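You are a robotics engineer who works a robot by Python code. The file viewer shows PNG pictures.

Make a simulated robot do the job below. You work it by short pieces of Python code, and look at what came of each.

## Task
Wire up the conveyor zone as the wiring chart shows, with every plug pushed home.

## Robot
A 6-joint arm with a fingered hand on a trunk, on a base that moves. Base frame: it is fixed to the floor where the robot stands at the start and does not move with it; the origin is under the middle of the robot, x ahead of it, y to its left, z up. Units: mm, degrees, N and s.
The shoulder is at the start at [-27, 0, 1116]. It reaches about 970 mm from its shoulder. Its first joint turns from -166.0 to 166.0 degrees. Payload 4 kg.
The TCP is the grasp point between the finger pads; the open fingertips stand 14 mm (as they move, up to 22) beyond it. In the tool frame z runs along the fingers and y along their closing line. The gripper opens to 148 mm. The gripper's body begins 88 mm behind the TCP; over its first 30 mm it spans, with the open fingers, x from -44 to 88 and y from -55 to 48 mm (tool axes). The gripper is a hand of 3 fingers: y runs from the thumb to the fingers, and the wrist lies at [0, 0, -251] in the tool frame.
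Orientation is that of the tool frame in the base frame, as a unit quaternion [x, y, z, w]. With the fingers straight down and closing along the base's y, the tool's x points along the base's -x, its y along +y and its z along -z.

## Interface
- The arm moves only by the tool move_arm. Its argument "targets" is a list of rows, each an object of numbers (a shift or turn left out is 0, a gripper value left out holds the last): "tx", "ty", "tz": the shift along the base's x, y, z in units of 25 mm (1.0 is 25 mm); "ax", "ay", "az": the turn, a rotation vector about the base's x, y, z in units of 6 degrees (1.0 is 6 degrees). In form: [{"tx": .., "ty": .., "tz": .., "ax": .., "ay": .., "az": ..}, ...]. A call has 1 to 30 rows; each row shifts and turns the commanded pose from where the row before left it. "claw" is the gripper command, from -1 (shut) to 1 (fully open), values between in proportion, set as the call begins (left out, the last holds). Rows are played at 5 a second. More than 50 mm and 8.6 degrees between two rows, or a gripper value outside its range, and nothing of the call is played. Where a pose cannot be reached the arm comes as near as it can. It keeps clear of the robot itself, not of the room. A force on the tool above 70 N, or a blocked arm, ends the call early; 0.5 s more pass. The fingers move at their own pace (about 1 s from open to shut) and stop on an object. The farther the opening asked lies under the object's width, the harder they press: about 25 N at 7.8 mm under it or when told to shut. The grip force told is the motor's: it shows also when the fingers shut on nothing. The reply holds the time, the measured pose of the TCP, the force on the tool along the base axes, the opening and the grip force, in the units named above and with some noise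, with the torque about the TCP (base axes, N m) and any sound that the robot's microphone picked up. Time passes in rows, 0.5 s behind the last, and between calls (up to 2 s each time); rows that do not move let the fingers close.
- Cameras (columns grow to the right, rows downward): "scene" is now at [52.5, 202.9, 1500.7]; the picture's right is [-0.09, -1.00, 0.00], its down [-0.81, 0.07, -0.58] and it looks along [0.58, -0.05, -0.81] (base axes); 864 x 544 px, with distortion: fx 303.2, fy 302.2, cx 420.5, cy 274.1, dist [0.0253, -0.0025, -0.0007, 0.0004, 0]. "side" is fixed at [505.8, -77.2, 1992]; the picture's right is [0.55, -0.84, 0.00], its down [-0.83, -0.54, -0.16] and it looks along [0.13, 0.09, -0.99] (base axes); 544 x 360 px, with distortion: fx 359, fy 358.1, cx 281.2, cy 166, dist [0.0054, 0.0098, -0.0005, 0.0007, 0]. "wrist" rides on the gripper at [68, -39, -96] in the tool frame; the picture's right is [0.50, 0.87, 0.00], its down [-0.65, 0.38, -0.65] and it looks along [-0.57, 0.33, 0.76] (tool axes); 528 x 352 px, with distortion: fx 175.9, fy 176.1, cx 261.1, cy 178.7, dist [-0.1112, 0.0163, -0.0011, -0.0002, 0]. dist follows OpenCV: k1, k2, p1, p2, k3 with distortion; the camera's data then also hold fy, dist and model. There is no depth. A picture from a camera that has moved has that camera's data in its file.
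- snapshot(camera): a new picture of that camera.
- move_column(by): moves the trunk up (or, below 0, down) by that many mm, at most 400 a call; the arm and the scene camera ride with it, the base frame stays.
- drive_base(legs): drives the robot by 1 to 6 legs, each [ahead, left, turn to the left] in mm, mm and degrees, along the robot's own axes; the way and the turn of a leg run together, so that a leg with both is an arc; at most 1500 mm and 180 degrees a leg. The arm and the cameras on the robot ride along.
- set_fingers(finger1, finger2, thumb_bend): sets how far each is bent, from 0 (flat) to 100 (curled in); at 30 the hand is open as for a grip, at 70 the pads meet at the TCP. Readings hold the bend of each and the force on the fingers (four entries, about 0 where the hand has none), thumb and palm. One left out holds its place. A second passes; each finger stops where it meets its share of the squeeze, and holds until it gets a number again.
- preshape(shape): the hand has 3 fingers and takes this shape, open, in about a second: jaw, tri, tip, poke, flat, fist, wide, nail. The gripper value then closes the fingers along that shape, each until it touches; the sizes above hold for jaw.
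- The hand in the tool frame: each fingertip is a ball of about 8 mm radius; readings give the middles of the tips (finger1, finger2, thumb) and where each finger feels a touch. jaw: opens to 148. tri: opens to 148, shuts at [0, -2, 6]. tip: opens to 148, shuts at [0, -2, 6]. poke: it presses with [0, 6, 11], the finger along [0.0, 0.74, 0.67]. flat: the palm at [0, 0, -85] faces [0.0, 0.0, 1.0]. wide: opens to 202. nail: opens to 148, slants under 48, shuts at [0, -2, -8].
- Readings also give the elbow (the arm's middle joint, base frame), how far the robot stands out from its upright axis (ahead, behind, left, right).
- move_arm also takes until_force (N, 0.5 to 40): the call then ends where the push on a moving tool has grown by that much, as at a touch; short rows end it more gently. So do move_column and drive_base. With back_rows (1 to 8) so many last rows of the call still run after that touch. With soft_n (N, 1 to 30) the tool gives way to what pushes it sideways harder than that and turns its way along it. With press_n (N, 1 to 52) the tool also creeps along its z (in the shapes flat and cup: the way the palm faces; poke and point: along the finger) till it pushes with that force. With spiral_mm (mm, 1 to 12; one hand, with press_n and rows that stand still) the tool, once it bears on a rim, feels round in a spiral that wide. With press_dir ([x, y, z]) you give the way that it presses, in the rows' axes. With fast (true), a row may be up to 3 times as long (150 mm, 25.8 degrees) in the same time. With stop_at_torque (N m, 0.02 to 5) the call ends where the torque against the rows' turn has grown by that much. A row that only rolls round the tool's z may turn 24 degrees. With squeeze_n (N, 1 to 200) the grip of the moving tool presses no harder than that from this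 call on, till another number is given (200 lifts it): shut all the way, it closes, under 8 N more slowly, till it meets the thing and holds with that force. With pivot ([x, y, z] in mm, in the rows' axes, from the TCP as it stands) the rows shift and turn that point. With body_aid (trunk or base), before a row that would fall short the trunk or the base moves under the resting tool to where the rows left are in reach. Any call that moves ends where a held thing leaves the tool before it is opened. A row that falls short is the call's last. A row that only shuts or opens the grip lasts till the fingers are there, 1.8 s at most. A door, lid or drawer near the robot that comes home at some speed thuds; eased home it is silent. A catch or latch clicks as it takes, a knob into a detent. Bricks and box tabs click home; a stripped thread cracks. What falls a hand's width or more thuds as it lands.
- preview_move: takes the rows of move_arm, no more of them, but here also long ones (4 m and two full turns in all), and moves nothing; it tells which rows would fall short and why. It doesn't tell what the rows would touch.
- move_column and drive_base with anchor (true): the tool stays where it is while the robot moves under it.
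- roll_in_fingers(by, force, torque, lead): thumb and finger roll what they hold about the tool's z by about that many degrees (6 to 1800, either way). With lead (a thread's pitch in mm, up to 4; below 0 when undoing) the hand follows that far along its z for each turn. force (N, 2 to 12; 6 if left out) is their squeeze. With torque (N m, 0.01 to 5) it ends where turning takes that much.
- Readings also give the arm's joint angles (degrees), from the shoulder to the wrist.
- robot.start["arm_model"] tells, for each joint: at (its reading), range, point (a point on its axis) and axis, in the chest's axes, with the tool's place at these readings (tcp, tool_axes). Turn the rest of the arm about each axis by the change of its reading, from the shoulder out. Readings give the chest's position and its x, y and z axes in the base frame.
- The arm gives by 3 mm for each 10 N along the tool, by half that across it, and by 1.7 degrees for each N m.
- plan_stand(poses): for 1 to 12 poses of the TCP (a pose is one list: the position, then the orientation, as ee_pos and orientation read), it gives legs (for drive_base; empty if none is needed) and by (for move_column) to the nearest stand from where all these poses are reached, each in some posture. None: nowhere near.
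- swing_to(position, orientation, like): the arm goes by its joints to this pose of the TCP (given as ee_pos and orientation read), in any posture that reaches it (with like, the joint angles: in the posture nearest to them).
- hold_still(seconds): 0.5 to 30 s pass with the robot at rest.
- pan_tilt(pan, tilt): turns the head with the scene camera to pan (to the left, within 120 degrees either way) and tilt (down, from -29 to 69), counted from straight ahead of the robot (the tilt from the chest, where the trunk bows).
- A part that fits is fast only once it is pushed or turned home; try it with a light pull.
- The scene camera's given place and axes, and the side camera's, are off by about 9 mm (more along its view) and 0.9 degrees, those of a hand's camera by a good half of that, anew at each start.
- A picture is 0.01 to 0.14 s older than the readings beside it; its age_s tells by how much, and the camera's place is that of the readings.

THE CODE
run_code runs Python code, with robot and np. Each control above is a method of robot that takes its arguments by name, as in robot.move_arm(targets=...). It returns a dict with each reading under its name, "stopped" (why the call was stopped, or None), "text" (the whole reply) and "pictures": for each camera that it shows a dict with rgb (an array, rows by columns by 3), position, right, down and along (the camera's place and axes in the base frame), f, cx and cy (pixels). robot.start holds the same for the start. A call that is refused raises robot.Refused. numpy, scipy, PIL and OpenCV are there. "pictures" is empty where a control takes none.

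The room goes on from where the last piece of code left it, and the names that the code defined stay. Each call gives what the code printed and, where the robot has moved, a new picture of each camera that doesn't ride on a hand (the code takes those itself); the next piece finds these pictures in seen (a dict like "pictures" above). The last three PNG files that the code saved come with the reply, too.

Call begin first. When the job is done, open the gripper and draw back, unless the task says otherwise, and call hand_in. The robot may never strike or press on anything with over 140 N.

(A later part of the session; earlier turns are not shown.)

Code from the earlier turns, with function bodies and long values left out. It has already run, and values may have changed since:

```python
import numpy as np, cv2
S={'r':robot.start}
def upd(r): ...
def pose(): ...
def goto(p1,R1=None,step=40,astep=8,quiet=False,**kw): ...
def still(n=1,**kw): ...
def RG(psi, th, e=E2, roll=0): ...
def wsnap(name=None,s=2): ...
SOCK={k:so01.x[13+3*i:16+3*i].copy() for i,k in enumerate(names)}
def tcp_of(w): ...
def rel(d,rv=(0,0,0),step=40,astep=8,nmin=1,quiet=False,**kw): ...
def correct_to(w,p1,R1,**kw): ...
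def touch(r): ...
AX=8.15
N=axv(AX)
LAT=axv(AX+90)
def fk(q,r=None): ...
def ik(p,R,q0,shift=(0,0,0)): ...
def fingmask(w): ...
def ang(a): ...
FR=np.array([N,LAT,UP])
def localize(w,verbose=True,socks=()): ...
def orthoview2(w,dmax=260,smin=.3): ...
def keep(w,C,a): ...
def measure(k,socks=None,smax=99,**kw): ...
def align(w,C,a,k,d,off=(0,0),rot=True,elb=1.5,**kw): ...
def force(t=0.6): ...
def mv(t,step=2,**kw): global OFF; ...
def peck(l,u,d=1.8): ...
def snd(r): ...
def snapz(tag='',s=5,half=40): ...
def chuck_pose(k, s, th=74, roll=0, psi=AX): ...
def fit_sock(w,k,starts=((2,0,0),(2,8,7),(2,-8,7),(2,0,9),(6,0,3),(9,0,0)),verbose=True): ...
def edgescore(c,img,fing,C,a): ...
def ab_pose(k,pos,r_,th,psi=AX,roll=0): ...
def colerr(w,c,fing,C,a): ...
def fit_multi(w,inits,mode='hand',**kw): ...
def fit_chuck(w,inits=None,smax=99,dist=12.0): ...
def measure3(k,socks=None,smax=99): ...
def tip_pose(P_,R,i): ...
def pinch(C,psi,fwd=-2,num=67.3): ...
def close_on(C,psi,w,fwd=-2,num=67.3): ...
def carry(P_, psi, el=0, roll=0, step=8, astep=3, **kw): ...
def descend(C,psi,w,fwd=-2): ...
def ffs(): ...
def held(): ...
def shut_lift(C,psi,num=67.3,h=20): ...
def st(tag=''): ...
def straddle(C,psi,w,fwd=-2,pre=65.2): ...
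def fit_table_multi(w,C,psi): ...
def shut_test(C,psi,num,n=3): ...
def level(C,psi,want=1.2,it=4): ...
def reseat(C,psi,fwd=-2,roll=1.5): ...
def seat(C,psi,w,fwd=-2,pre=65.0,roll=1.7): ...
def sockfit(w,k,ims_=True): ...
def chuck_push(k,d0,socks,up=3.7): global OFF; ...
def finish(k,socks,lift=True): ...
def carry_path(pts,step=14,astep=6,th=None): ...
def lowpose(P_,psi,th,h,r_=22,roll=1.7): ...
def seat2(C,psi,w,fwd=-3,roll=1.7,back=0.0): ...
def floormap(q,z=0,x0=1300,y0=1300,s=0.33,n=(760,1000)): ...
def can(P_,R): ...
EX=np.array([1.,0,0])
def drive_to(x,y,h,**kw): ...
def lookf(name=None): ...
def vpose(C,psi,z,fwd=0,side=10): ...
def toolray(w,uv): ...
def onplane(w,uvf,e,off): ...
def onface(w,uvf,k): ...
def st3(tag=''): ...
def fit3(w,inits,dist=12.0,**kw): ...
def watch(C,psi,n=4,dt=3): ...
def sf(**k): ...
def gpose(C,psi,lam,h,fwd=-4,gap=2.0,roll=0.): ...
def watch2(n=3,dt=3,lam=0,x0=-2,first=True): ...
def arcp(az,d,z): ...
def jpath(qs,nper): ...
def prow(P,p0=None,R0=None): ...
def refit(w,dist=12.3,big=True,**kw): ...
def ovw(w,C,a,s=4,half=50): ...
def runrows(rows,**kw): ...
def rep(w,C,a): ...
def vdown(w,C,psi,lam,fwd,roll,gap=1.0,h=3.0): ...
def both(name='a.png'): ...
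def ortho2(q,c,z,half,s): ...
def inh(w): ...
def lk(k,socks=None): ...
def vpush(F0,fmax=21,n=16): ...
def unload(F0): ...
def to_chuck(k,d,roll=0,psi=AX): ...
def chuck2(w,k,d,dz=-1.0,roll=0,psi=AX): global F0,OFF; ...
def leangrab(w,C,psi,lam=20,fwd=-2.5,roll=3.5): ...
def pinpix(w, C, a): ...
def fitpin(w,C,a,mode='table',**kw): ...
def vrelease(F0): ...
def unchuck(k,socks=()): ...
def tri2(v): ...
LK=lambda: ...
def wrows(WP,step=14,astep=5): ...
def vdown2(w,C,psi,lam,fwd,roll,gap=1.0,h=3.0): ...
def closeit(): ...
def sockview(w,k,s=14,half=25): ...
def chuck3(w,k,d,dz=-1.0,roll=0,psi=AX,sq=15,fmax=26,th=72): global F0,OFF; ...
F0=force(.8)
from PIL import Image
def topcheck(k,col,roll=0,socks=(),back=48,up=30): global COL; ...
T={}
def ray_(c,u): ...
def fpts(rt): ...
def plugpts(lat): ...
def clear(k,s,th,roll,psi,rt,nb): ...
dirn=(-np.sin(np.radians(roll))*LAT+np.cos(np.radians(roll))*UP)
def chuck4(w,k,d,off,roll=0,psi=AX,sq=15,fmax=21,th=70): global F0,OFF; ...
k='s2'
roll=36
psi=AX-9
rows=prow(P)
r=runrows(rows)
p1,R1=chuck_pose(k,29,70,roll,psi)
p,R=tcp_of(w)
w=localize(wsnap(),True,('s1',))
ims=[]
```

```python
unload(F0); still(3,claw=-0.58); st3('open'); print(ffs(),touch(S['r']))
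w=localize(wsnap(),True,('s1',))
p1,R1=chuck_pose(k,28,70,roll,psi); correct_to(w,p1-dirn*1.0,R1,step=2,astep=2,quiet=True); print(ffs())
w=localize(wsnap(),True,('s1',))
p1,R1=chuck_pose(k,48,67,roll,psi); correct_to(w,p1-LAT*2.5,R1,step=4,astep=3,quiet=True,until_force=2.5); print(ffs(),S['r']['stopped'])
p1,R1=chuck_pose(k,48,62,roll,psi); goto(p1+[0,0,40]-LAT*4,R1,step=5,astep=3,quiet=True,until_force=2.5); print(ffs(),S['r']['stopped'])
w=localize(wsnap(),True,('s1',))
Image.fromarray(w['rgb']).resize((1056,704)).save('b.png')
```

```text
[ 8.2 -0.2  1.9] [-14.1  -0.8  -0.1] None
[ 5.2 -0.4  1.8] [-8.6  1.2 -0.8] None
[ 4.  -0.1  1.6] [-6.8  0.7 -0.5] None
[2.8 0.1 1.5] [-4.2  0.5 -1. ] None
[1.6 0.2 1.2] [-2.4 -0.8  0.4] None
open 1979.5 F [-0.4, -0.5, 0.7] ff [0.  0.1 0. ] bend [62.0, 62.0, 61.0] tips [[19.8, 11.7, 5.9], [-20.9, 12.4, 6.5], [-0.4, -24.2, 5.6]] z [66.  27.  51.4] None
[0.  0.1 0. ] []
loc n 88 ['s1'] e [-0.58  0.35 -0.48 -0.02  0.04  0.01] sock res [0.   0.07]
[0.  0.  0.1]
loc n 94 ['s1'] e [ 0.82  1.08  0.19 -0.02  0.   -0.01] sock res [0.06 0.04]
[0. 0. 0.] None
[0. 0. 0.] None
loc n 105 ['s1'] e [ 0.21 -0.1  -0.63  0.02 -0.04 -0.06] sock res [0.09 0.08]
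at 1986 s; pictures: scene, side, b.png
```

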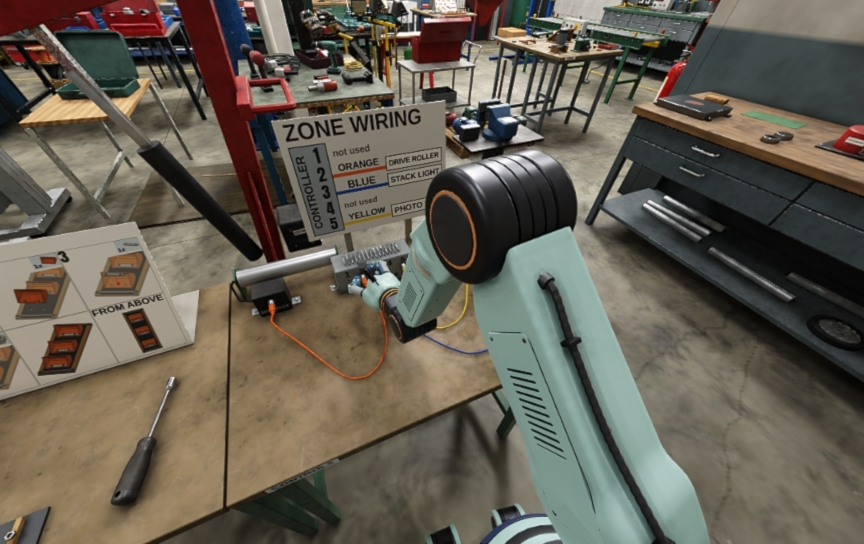

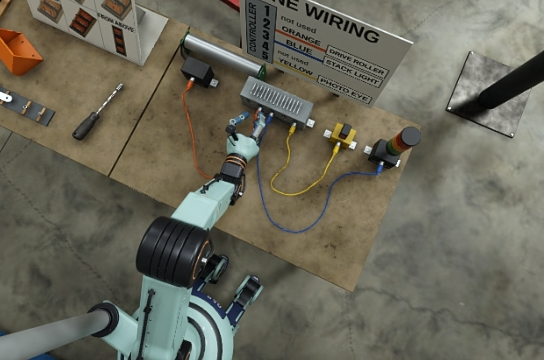

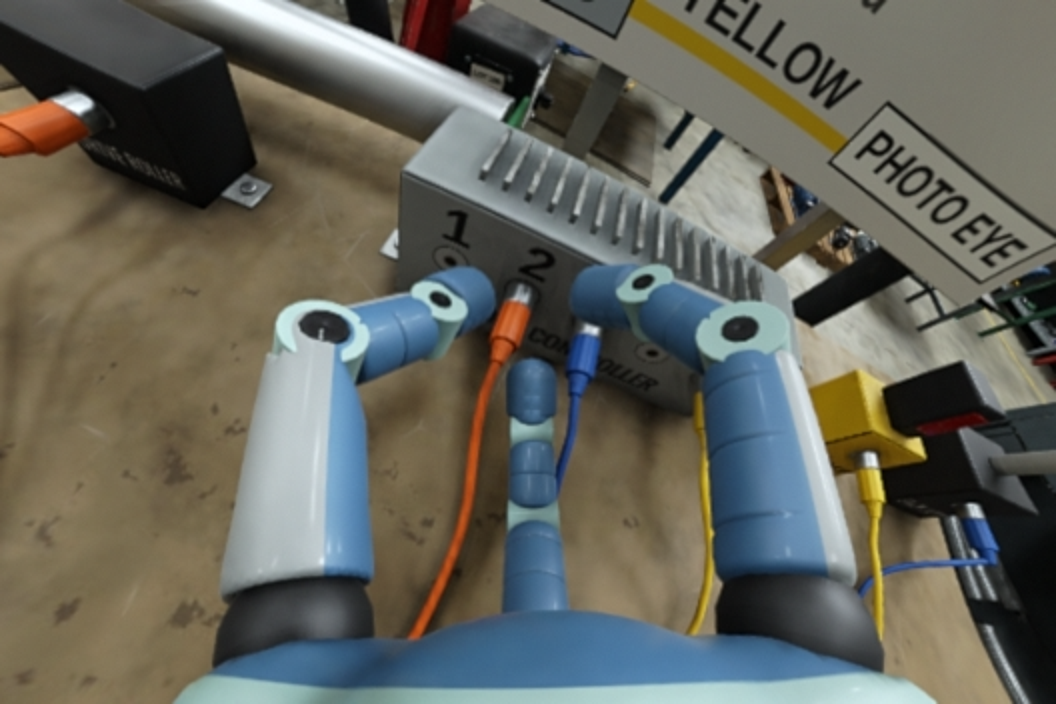

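```python
rel([0,0,35],step=10,quiet=True); still(1)
q0=S['r']['joint angles']; p,R=pose(); sh=p-fk(q0)[0]; print(q0)
pt=SOCK['s2']-N*60+[0,0,90]; Rt=RG(AX,22,EX,0)
qt,er=ik(pt,Rt,[-12,28,0,90,-8,30,100],sh); print(qt.round(1),er)
qs=[q0,[-12,22,0,114,0,-20,98],[-11,21,0,100,0,18,100],list(qt)]
P=jpath(qs,[8,8,6])
print(np.array([FR@(pp-SOCK['s2']) for pp,_ in P]).round(0)[::2].T)
rows=prow(P); tx=robot.preview_move(targets=rows[:30])['text']; print(len(rows),tx)
if tx.startswith('every'):
    r=runrows(rows); still(2); print(ffs(),r['stopped'],S['r']['joint angles'],(pose()[0]-pt).round(1),np.degrees((pose()[1]*Rt.inv()).as_rotvec()).round(1))
```

```text
[-15.1, 30.1, 0.0, 120.1, -0.8, -45.9, 97.5]
[-18.2  28.2   0.   88.2 -10.8  34.5 107.4] 3.2159891533755365e-12
[[-50. -46. -44. -43. -43. -45. -49. -56. -60. -59. -60.]
 [-10. -20. -30. -39. -46. -49. -52. -55. -46. -26.  -8.]
 [ 79.  88.  97. 107. 111. 109. 109. 113. 111. 101.  93.]]
22 every row is in reach
fingertips at the last pose, as now bent (base frame): [[737.0, 165.0, 1003.0], [699.0, 159.0, 988.0], [713.0, 198.0, 995.0]]
[0. 0. 0.] None [-18.3, 28.4, 0.0, 88.0, -11.0, 34.8, 108.0] [ 0.6  1.6 -0.4] [-0.1  0.2 -0.5]
at 1993 s; pictures: scene, side
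```

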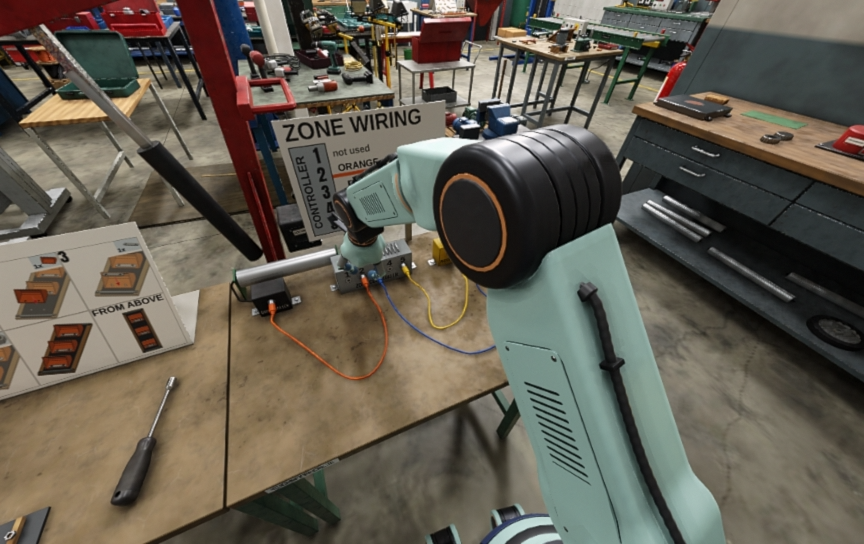

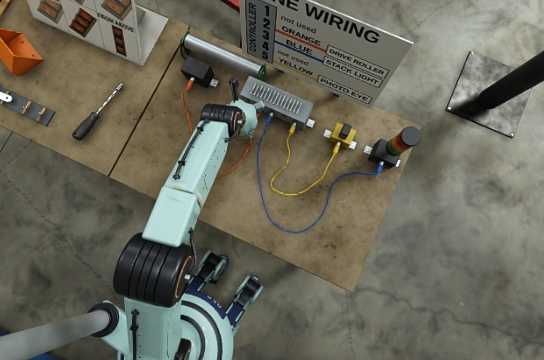

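```python
print({k_:SOCK[k_].round(0) for k_ in SOCK})
goto(SOCK['roller']-N*65+[0,0,70],RG(AX,22,EX,0),step=15,quiet=True)
T['rollerd']=topcheck('roller','orange',0,(),back=46,up=36)
goto(SOCK['roller']-N*65+[0,0,60],None,step=15,quiet=True); goto(SOCK['s2']-N*65+[0,0,60],None,step=15,quiet=True)
for k_,col,socks in (('s2','orange',('s1',)),('s3','blue',('s4',)),('s5','yellow',('s4',))):
    T[k_+'d']=topcheck(k_,col,0,socks,back=44,up=36)
Image.fromarray(np.vstack([np.hstack([T[k_+'d'][2] for k_ in ('roller','s2')]),np.hstack([T[k_+'d'][2] for k_ in ('s3','s5')])])).save('a.png')
```

```text
{'eye': array([812., -87., 911.]), 'roller': array([739., 418., 911.]), 's1': array([768., 220., 911.]), 's2': array([773., 180., 911.]), 's3': array([779., 141., 911.]), 's4': array([785., 101., 911.]), 's5': array([791.,  61., 911.]), 'stack': array([ 833., -231.,  911.])}
loc n 13 [] e [ 0.26  0.39 -0.29 -0.01 -0.03 -0.  ] sock res []
roller pin depth 9.6 psi 9.1 el 0.1 score 1.94
cam rel [-24.5  37.8 149.9] [0.  0.2 0.1]
loc n 141 ['s1'] e [-0.13 -0.54 -0.03  0.03 -0.02  0.  ] sock res [-0.02 -0.14]
s2 pin depth 9.8 psi 7.9 el -1.4 score 1.82
cam rel [-23.2  39.1 150.4] [0.  0.1 0. ]
loc n 120 [] e [-0.03 -0.3   0.1   0.08 -0.02 -0.  ] sock res []
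s3 pin depth 9.7 psi 8.6 el 0.5 score 1.97
cam rel [-22.7  37.2 148.9] [0.  0.  0.1]
loc n 19 ['s4'] e [ 0.53 -0.58 -0.15  0.02 -0.08  0.01] sock res [0.06 0.03]
s5 pin depth 10.0 psi 8.9 el -0.6 score 1.88
cam rel [-22.3  38.6 150.7] [0.  0.1 0. ]
at 2016 s; pictures: scene, side, a.png
```

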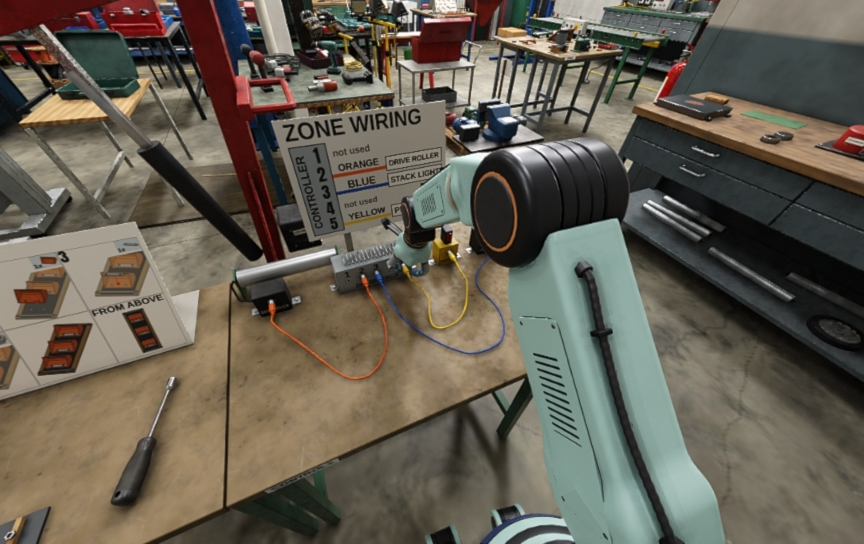

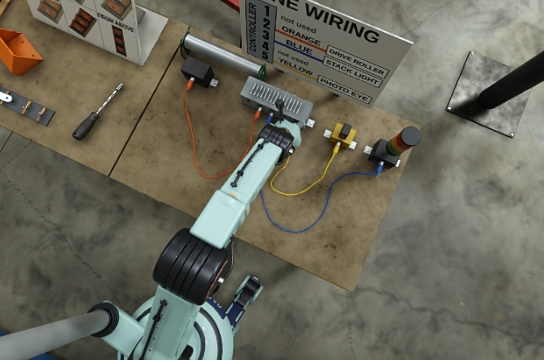

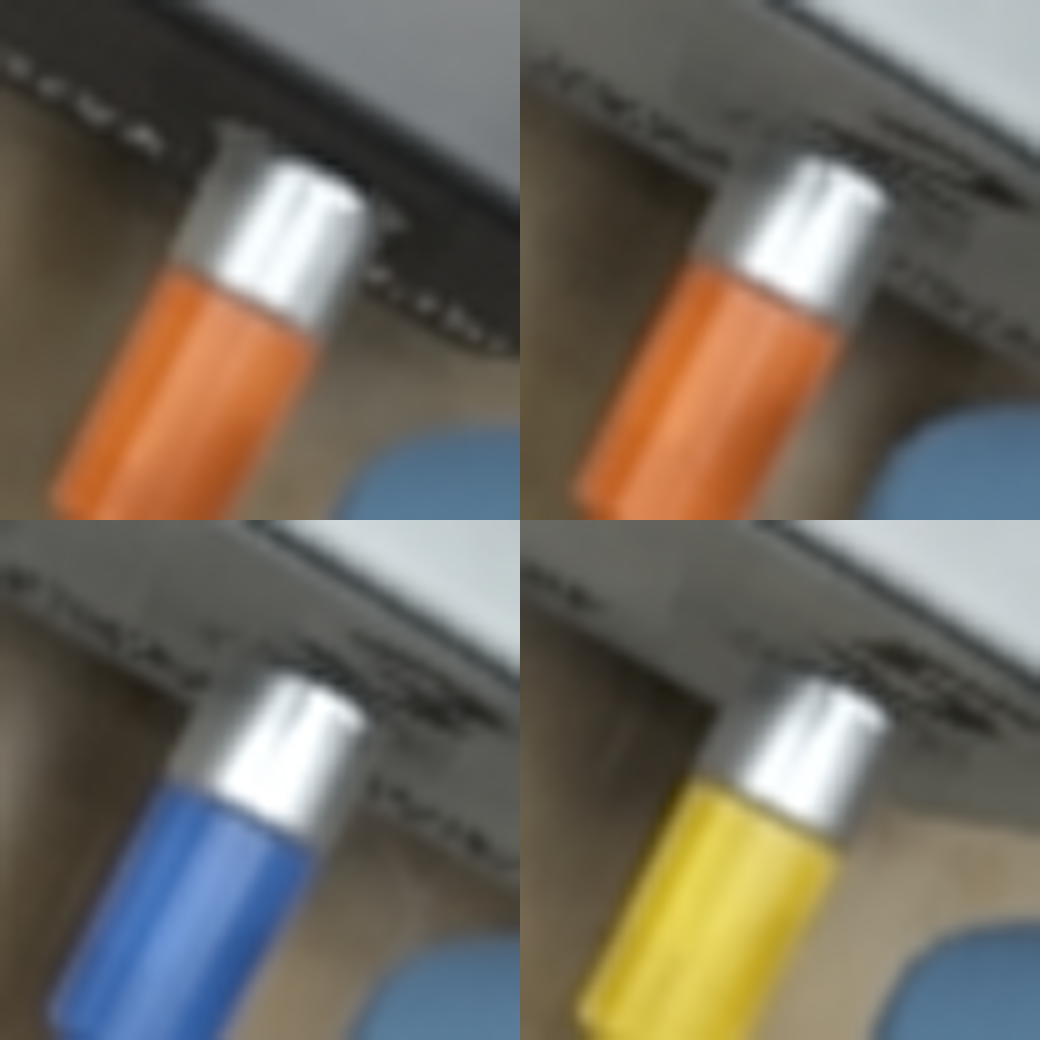

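```python
R0_=RG(AX,22,EX,0); R15=RG(AX,22,EX,-15)
WP=[(SOCK['s5']-N*90+[0,0,60],R0_),(SOCK['eye']-N*90+[0,0,60],R0_),(SOCK['eye']-N*50+[0,0,34],R0_),(SOCK['eye']-N*100+[0,0,60],R0_),(SOCK['stack']-N*100+[0,0,60],R15),(SOCK['stack']-N*52+[0,0,32],R15)]
rows=wrows(WP,45,8); print(len(rows),robot.preview_move(targets=rows)['text'])
q=S['r']['joint angles']; sh=pose()[0]-fk(q)[0]
for pp,RR in WP:
    q,er=ik(pp,RR,q,sh); print(q.round(0),round(er,1))
```

```text
16 every row is in reach
fingertips at the last pose, as now bent (base frame): [[803.0, -245.0, 948.0], [767.0, -255.0, 934.0], [781.0, -217.0, 932.0]]
[-5. 25.  0. 98.  1. 26. 86.] 0.0
[11. 29.  0. 91. 17. 31. 58.] 0.0
[10. 36.  0. 83. 15. 33. 61.] 0.0
[12. 28.  0. 94. 17. 31. 57.] 0.0
[20. 34.  0. 86.  1. 27. 60.] 0.0
[18. 42.  0. 74. -2. 30. 64.] 0.0
at 2016 s; pictures: scene, side
```

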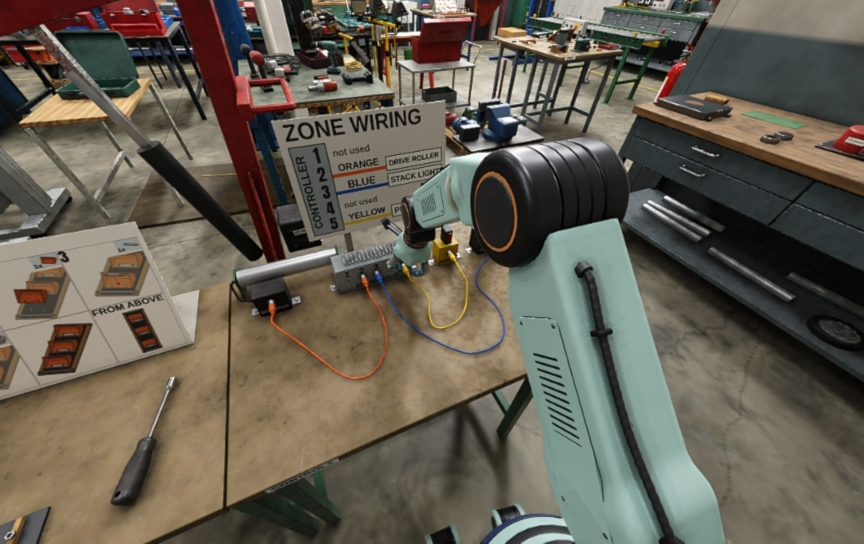

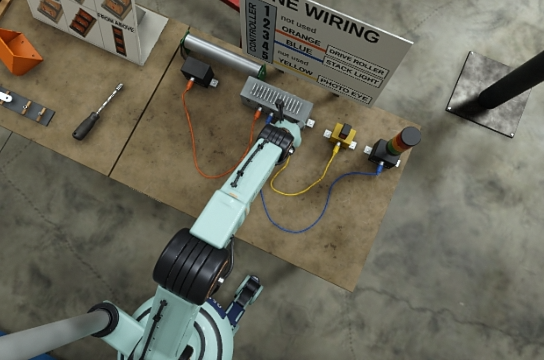

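```python
runrows(wrows(WP[:2],15,5)); T['eyed']=topcheck('eye','yellow',0,(),back=50,up=34)
runrows(wrows(WP[3:5],15,5)); T['stackd']=topcheck('stack','blue',-15,(),back=52,up=32)
Image.fromarray(np.hstack([T[k_+'d'][2] for k_ in ('eye','stack')])).save('a.png')
Image.fromarray(np.hstack([T['eyed'][0]['rgb'],T['stackd'][0]['rgb']])).resize((1584,528)).save('b.png')
```

```text
loc n 20 [] e [-0.71  0.18 -0.5   0.    0.02  0.04] sock res []
eye pin depth 9.8 psi 8.6 el -4.6 score 2.11
cam rel [-27.1  38.2 149.9] [0.1 0.  0. ]
loc n 10 [] e [ 0.1   0.16  0.43  0.05 -0.03  0.03] sock res []
stack pin depth 10.2 psi 8.3 el -0.2 score 1.97
cam rel [-30.8  67.3 132.1] [0.  0.  0.1]
at 2031 s; pictures: scene, side, a.png, b.png
```

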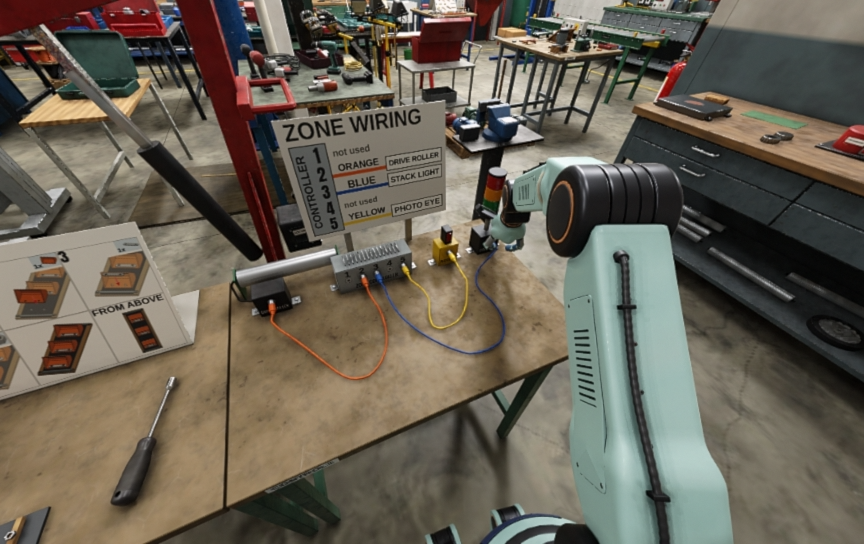

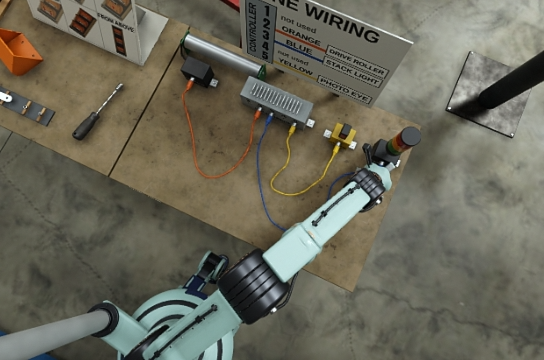

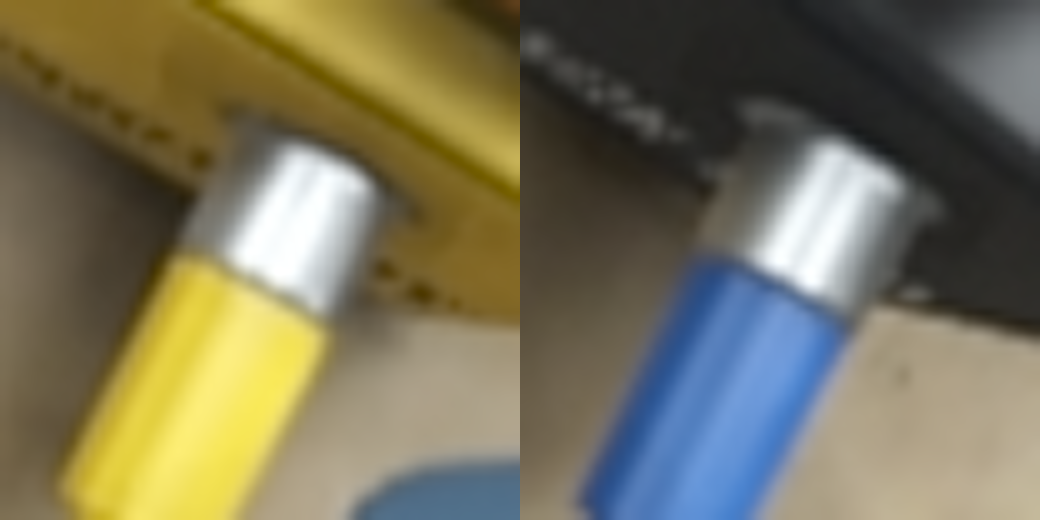

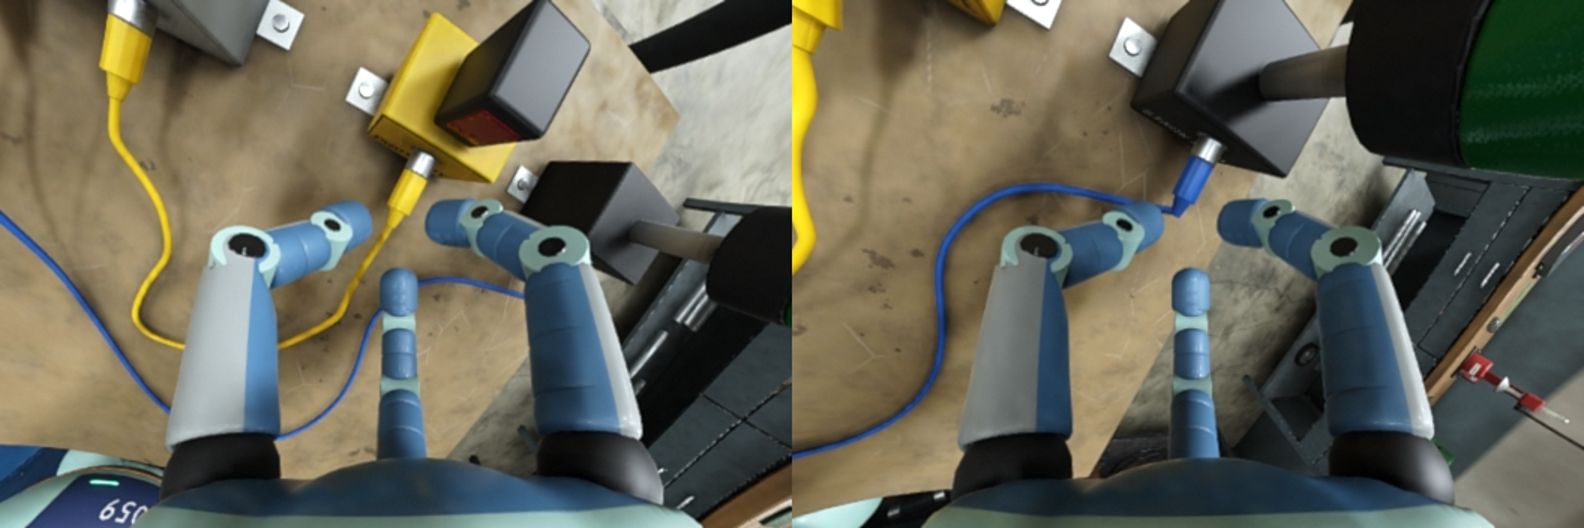

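```python
runrows(wrows([(SOCK['stack']-N*130+[0,0,70],R15),(np.array([560,-300,1090.]),RG(0,10,EX,-5))],18,5))
still(6,claw=1,squeeze_n=200); r=upd(robot.hold_still(seconds=8)); print(r['text'])
sc=robot.snapshot(camera='scene')['pictures']['scene']['rgb']; sd=robot.snapshot(camera='side')['pictures']['side']['rgb']
Image.fromarray(sc[90:400,210:560]).resize((1225,1085),Image.BICUBIC).save('a.png')
Image.fromarray(np.hstack([robot.start['pictures']['side']['rgb'],sd])).resize((1632,540),Image.BICUBIC).save('b.png')
```

```text
time_s: 2044.7
ee_pos: [559.9, -298.2, 1089.8]
orientation: [0.995, 0.003, 0.087, 0.043]
contact_force: [0.4, -0.2, 0.2]
mean force: [0.03, -0.01, 0.13]
torque: [0.01, -0.02, -0.01]
gripper_width: 147.5
gripper_force: 0.1
shape: tri
bend: [30.0, 30.0, 30.0]
finger forces: [0.0, 0.0, 0.1, 0.0, 0.0, 0.0]
fingertips: [[71.6, 41.0, 6.2], [-71.2, 40.4, 5.7], [-0.1, -82.2, 6.1]]
joint angles: [34.6, 15.2, 0.0, 93.3, 7.6, 53.9, 52.1]
elbow: [250.1, -86.0, 1445.1]
trunk travel left (down, up): [-266.0, 51.0]
robot x, y, heading: [117.9, -4.6, 0.3]
stands out: [527.0, 284.0, 352.0, 345.0]
chest position: [60.2, -10.1, 1120.6]
chest axes: [[0.99, 0.0036, -0.141], [-0.0036, 1.0, 0.0], [0.141, 0.0005, 0.99]]
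head pan, tilt: [-15.0, 44.9]
at 2045 s; pictures: scene, side, a.png, b.png
```

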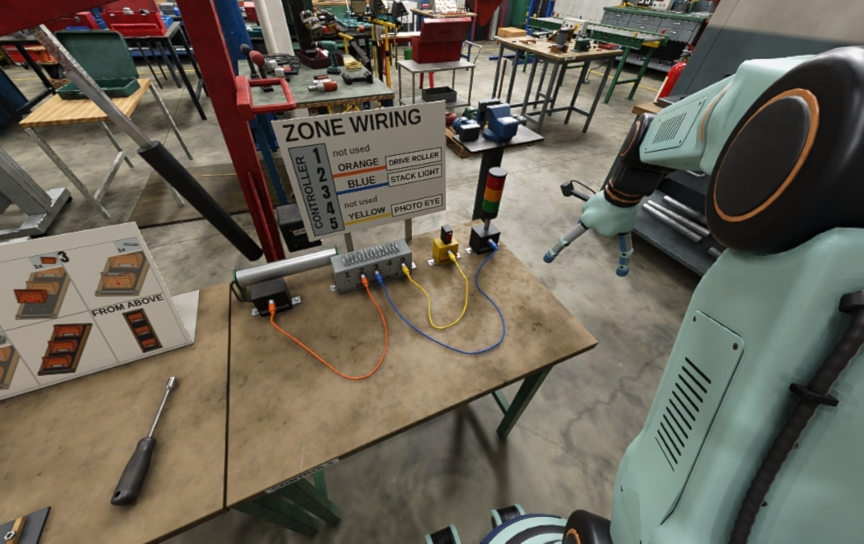

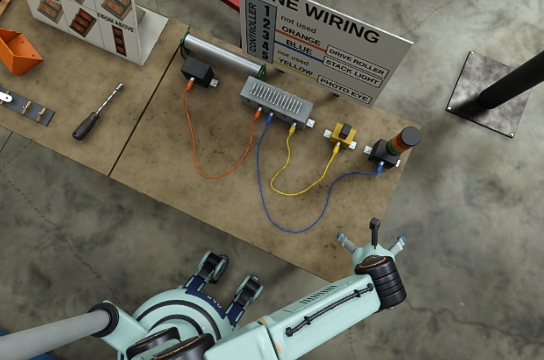

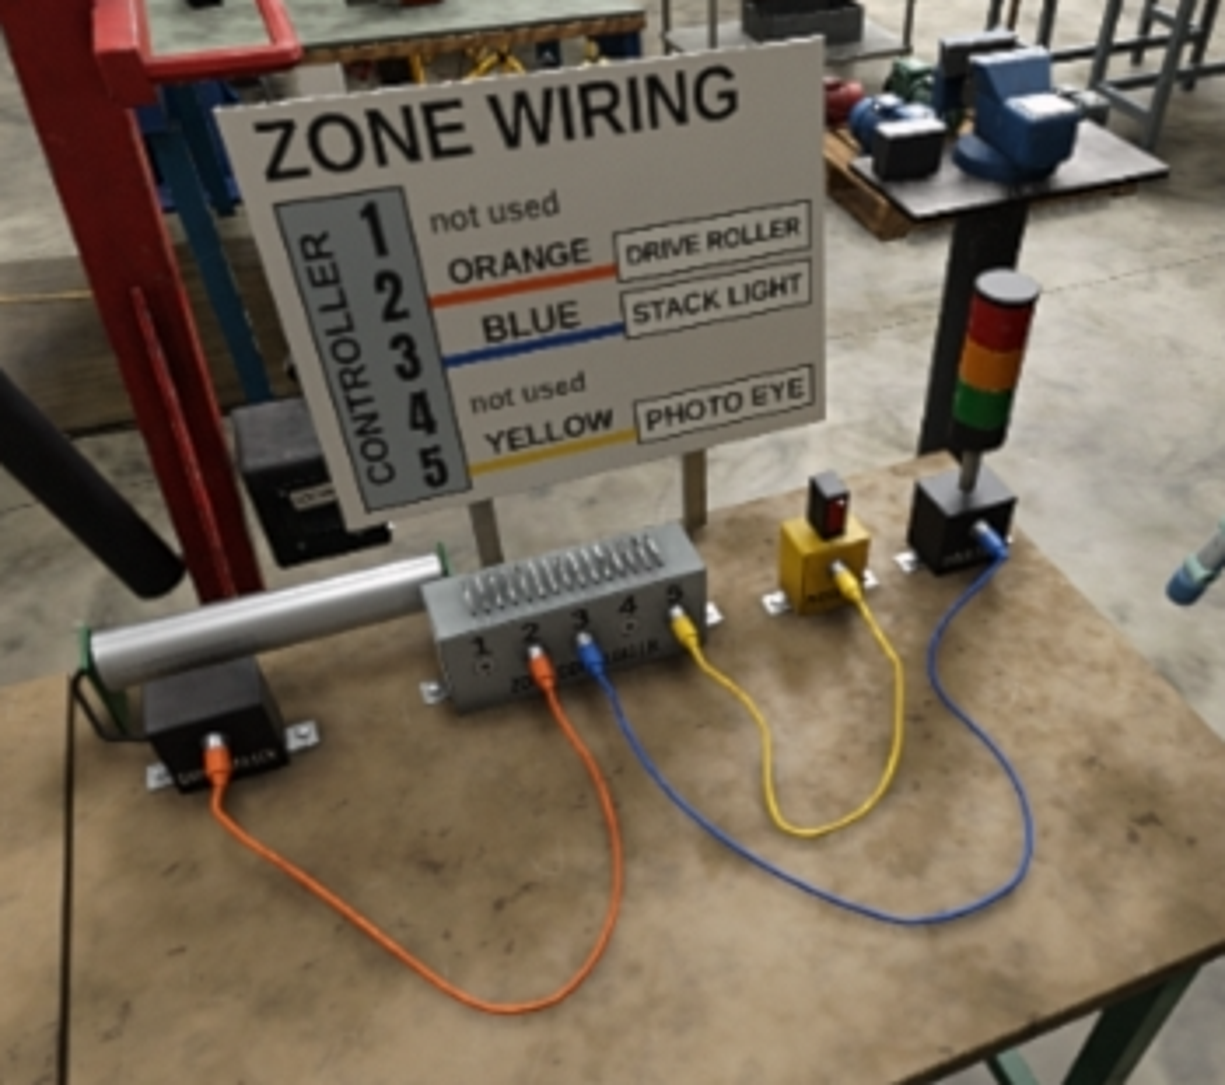

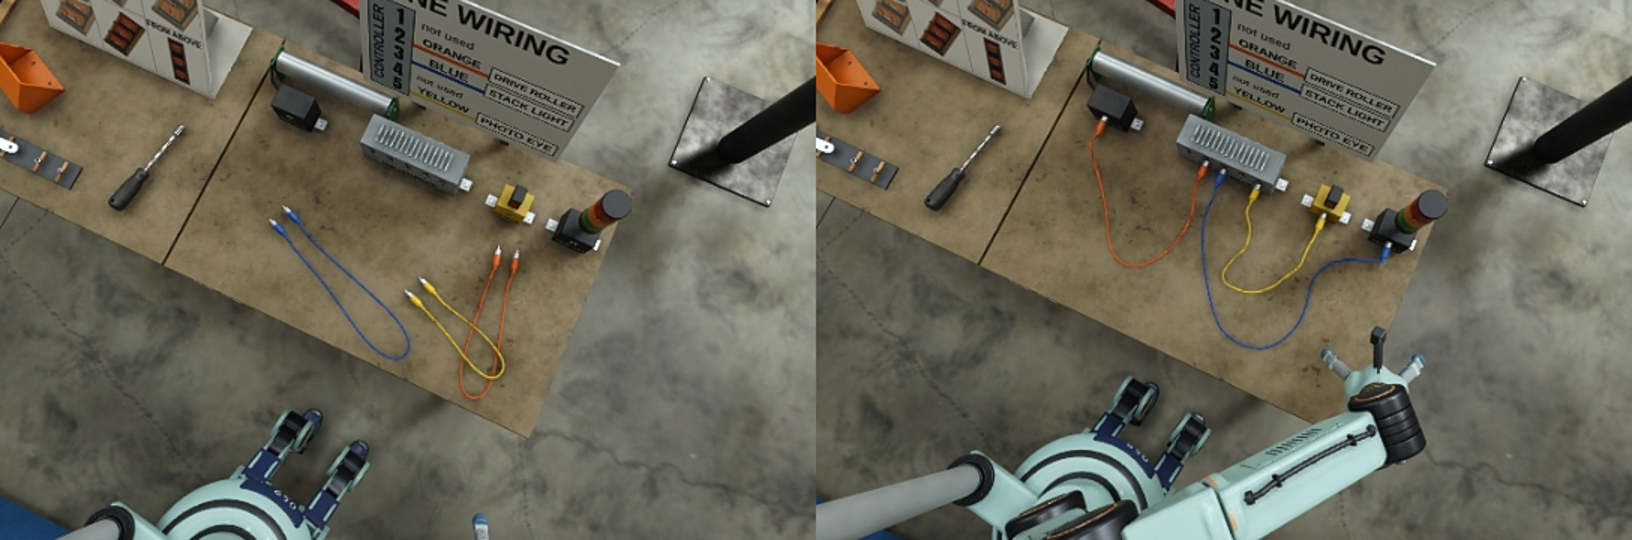

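Request:
hand_in()

```text
Handed in.
```

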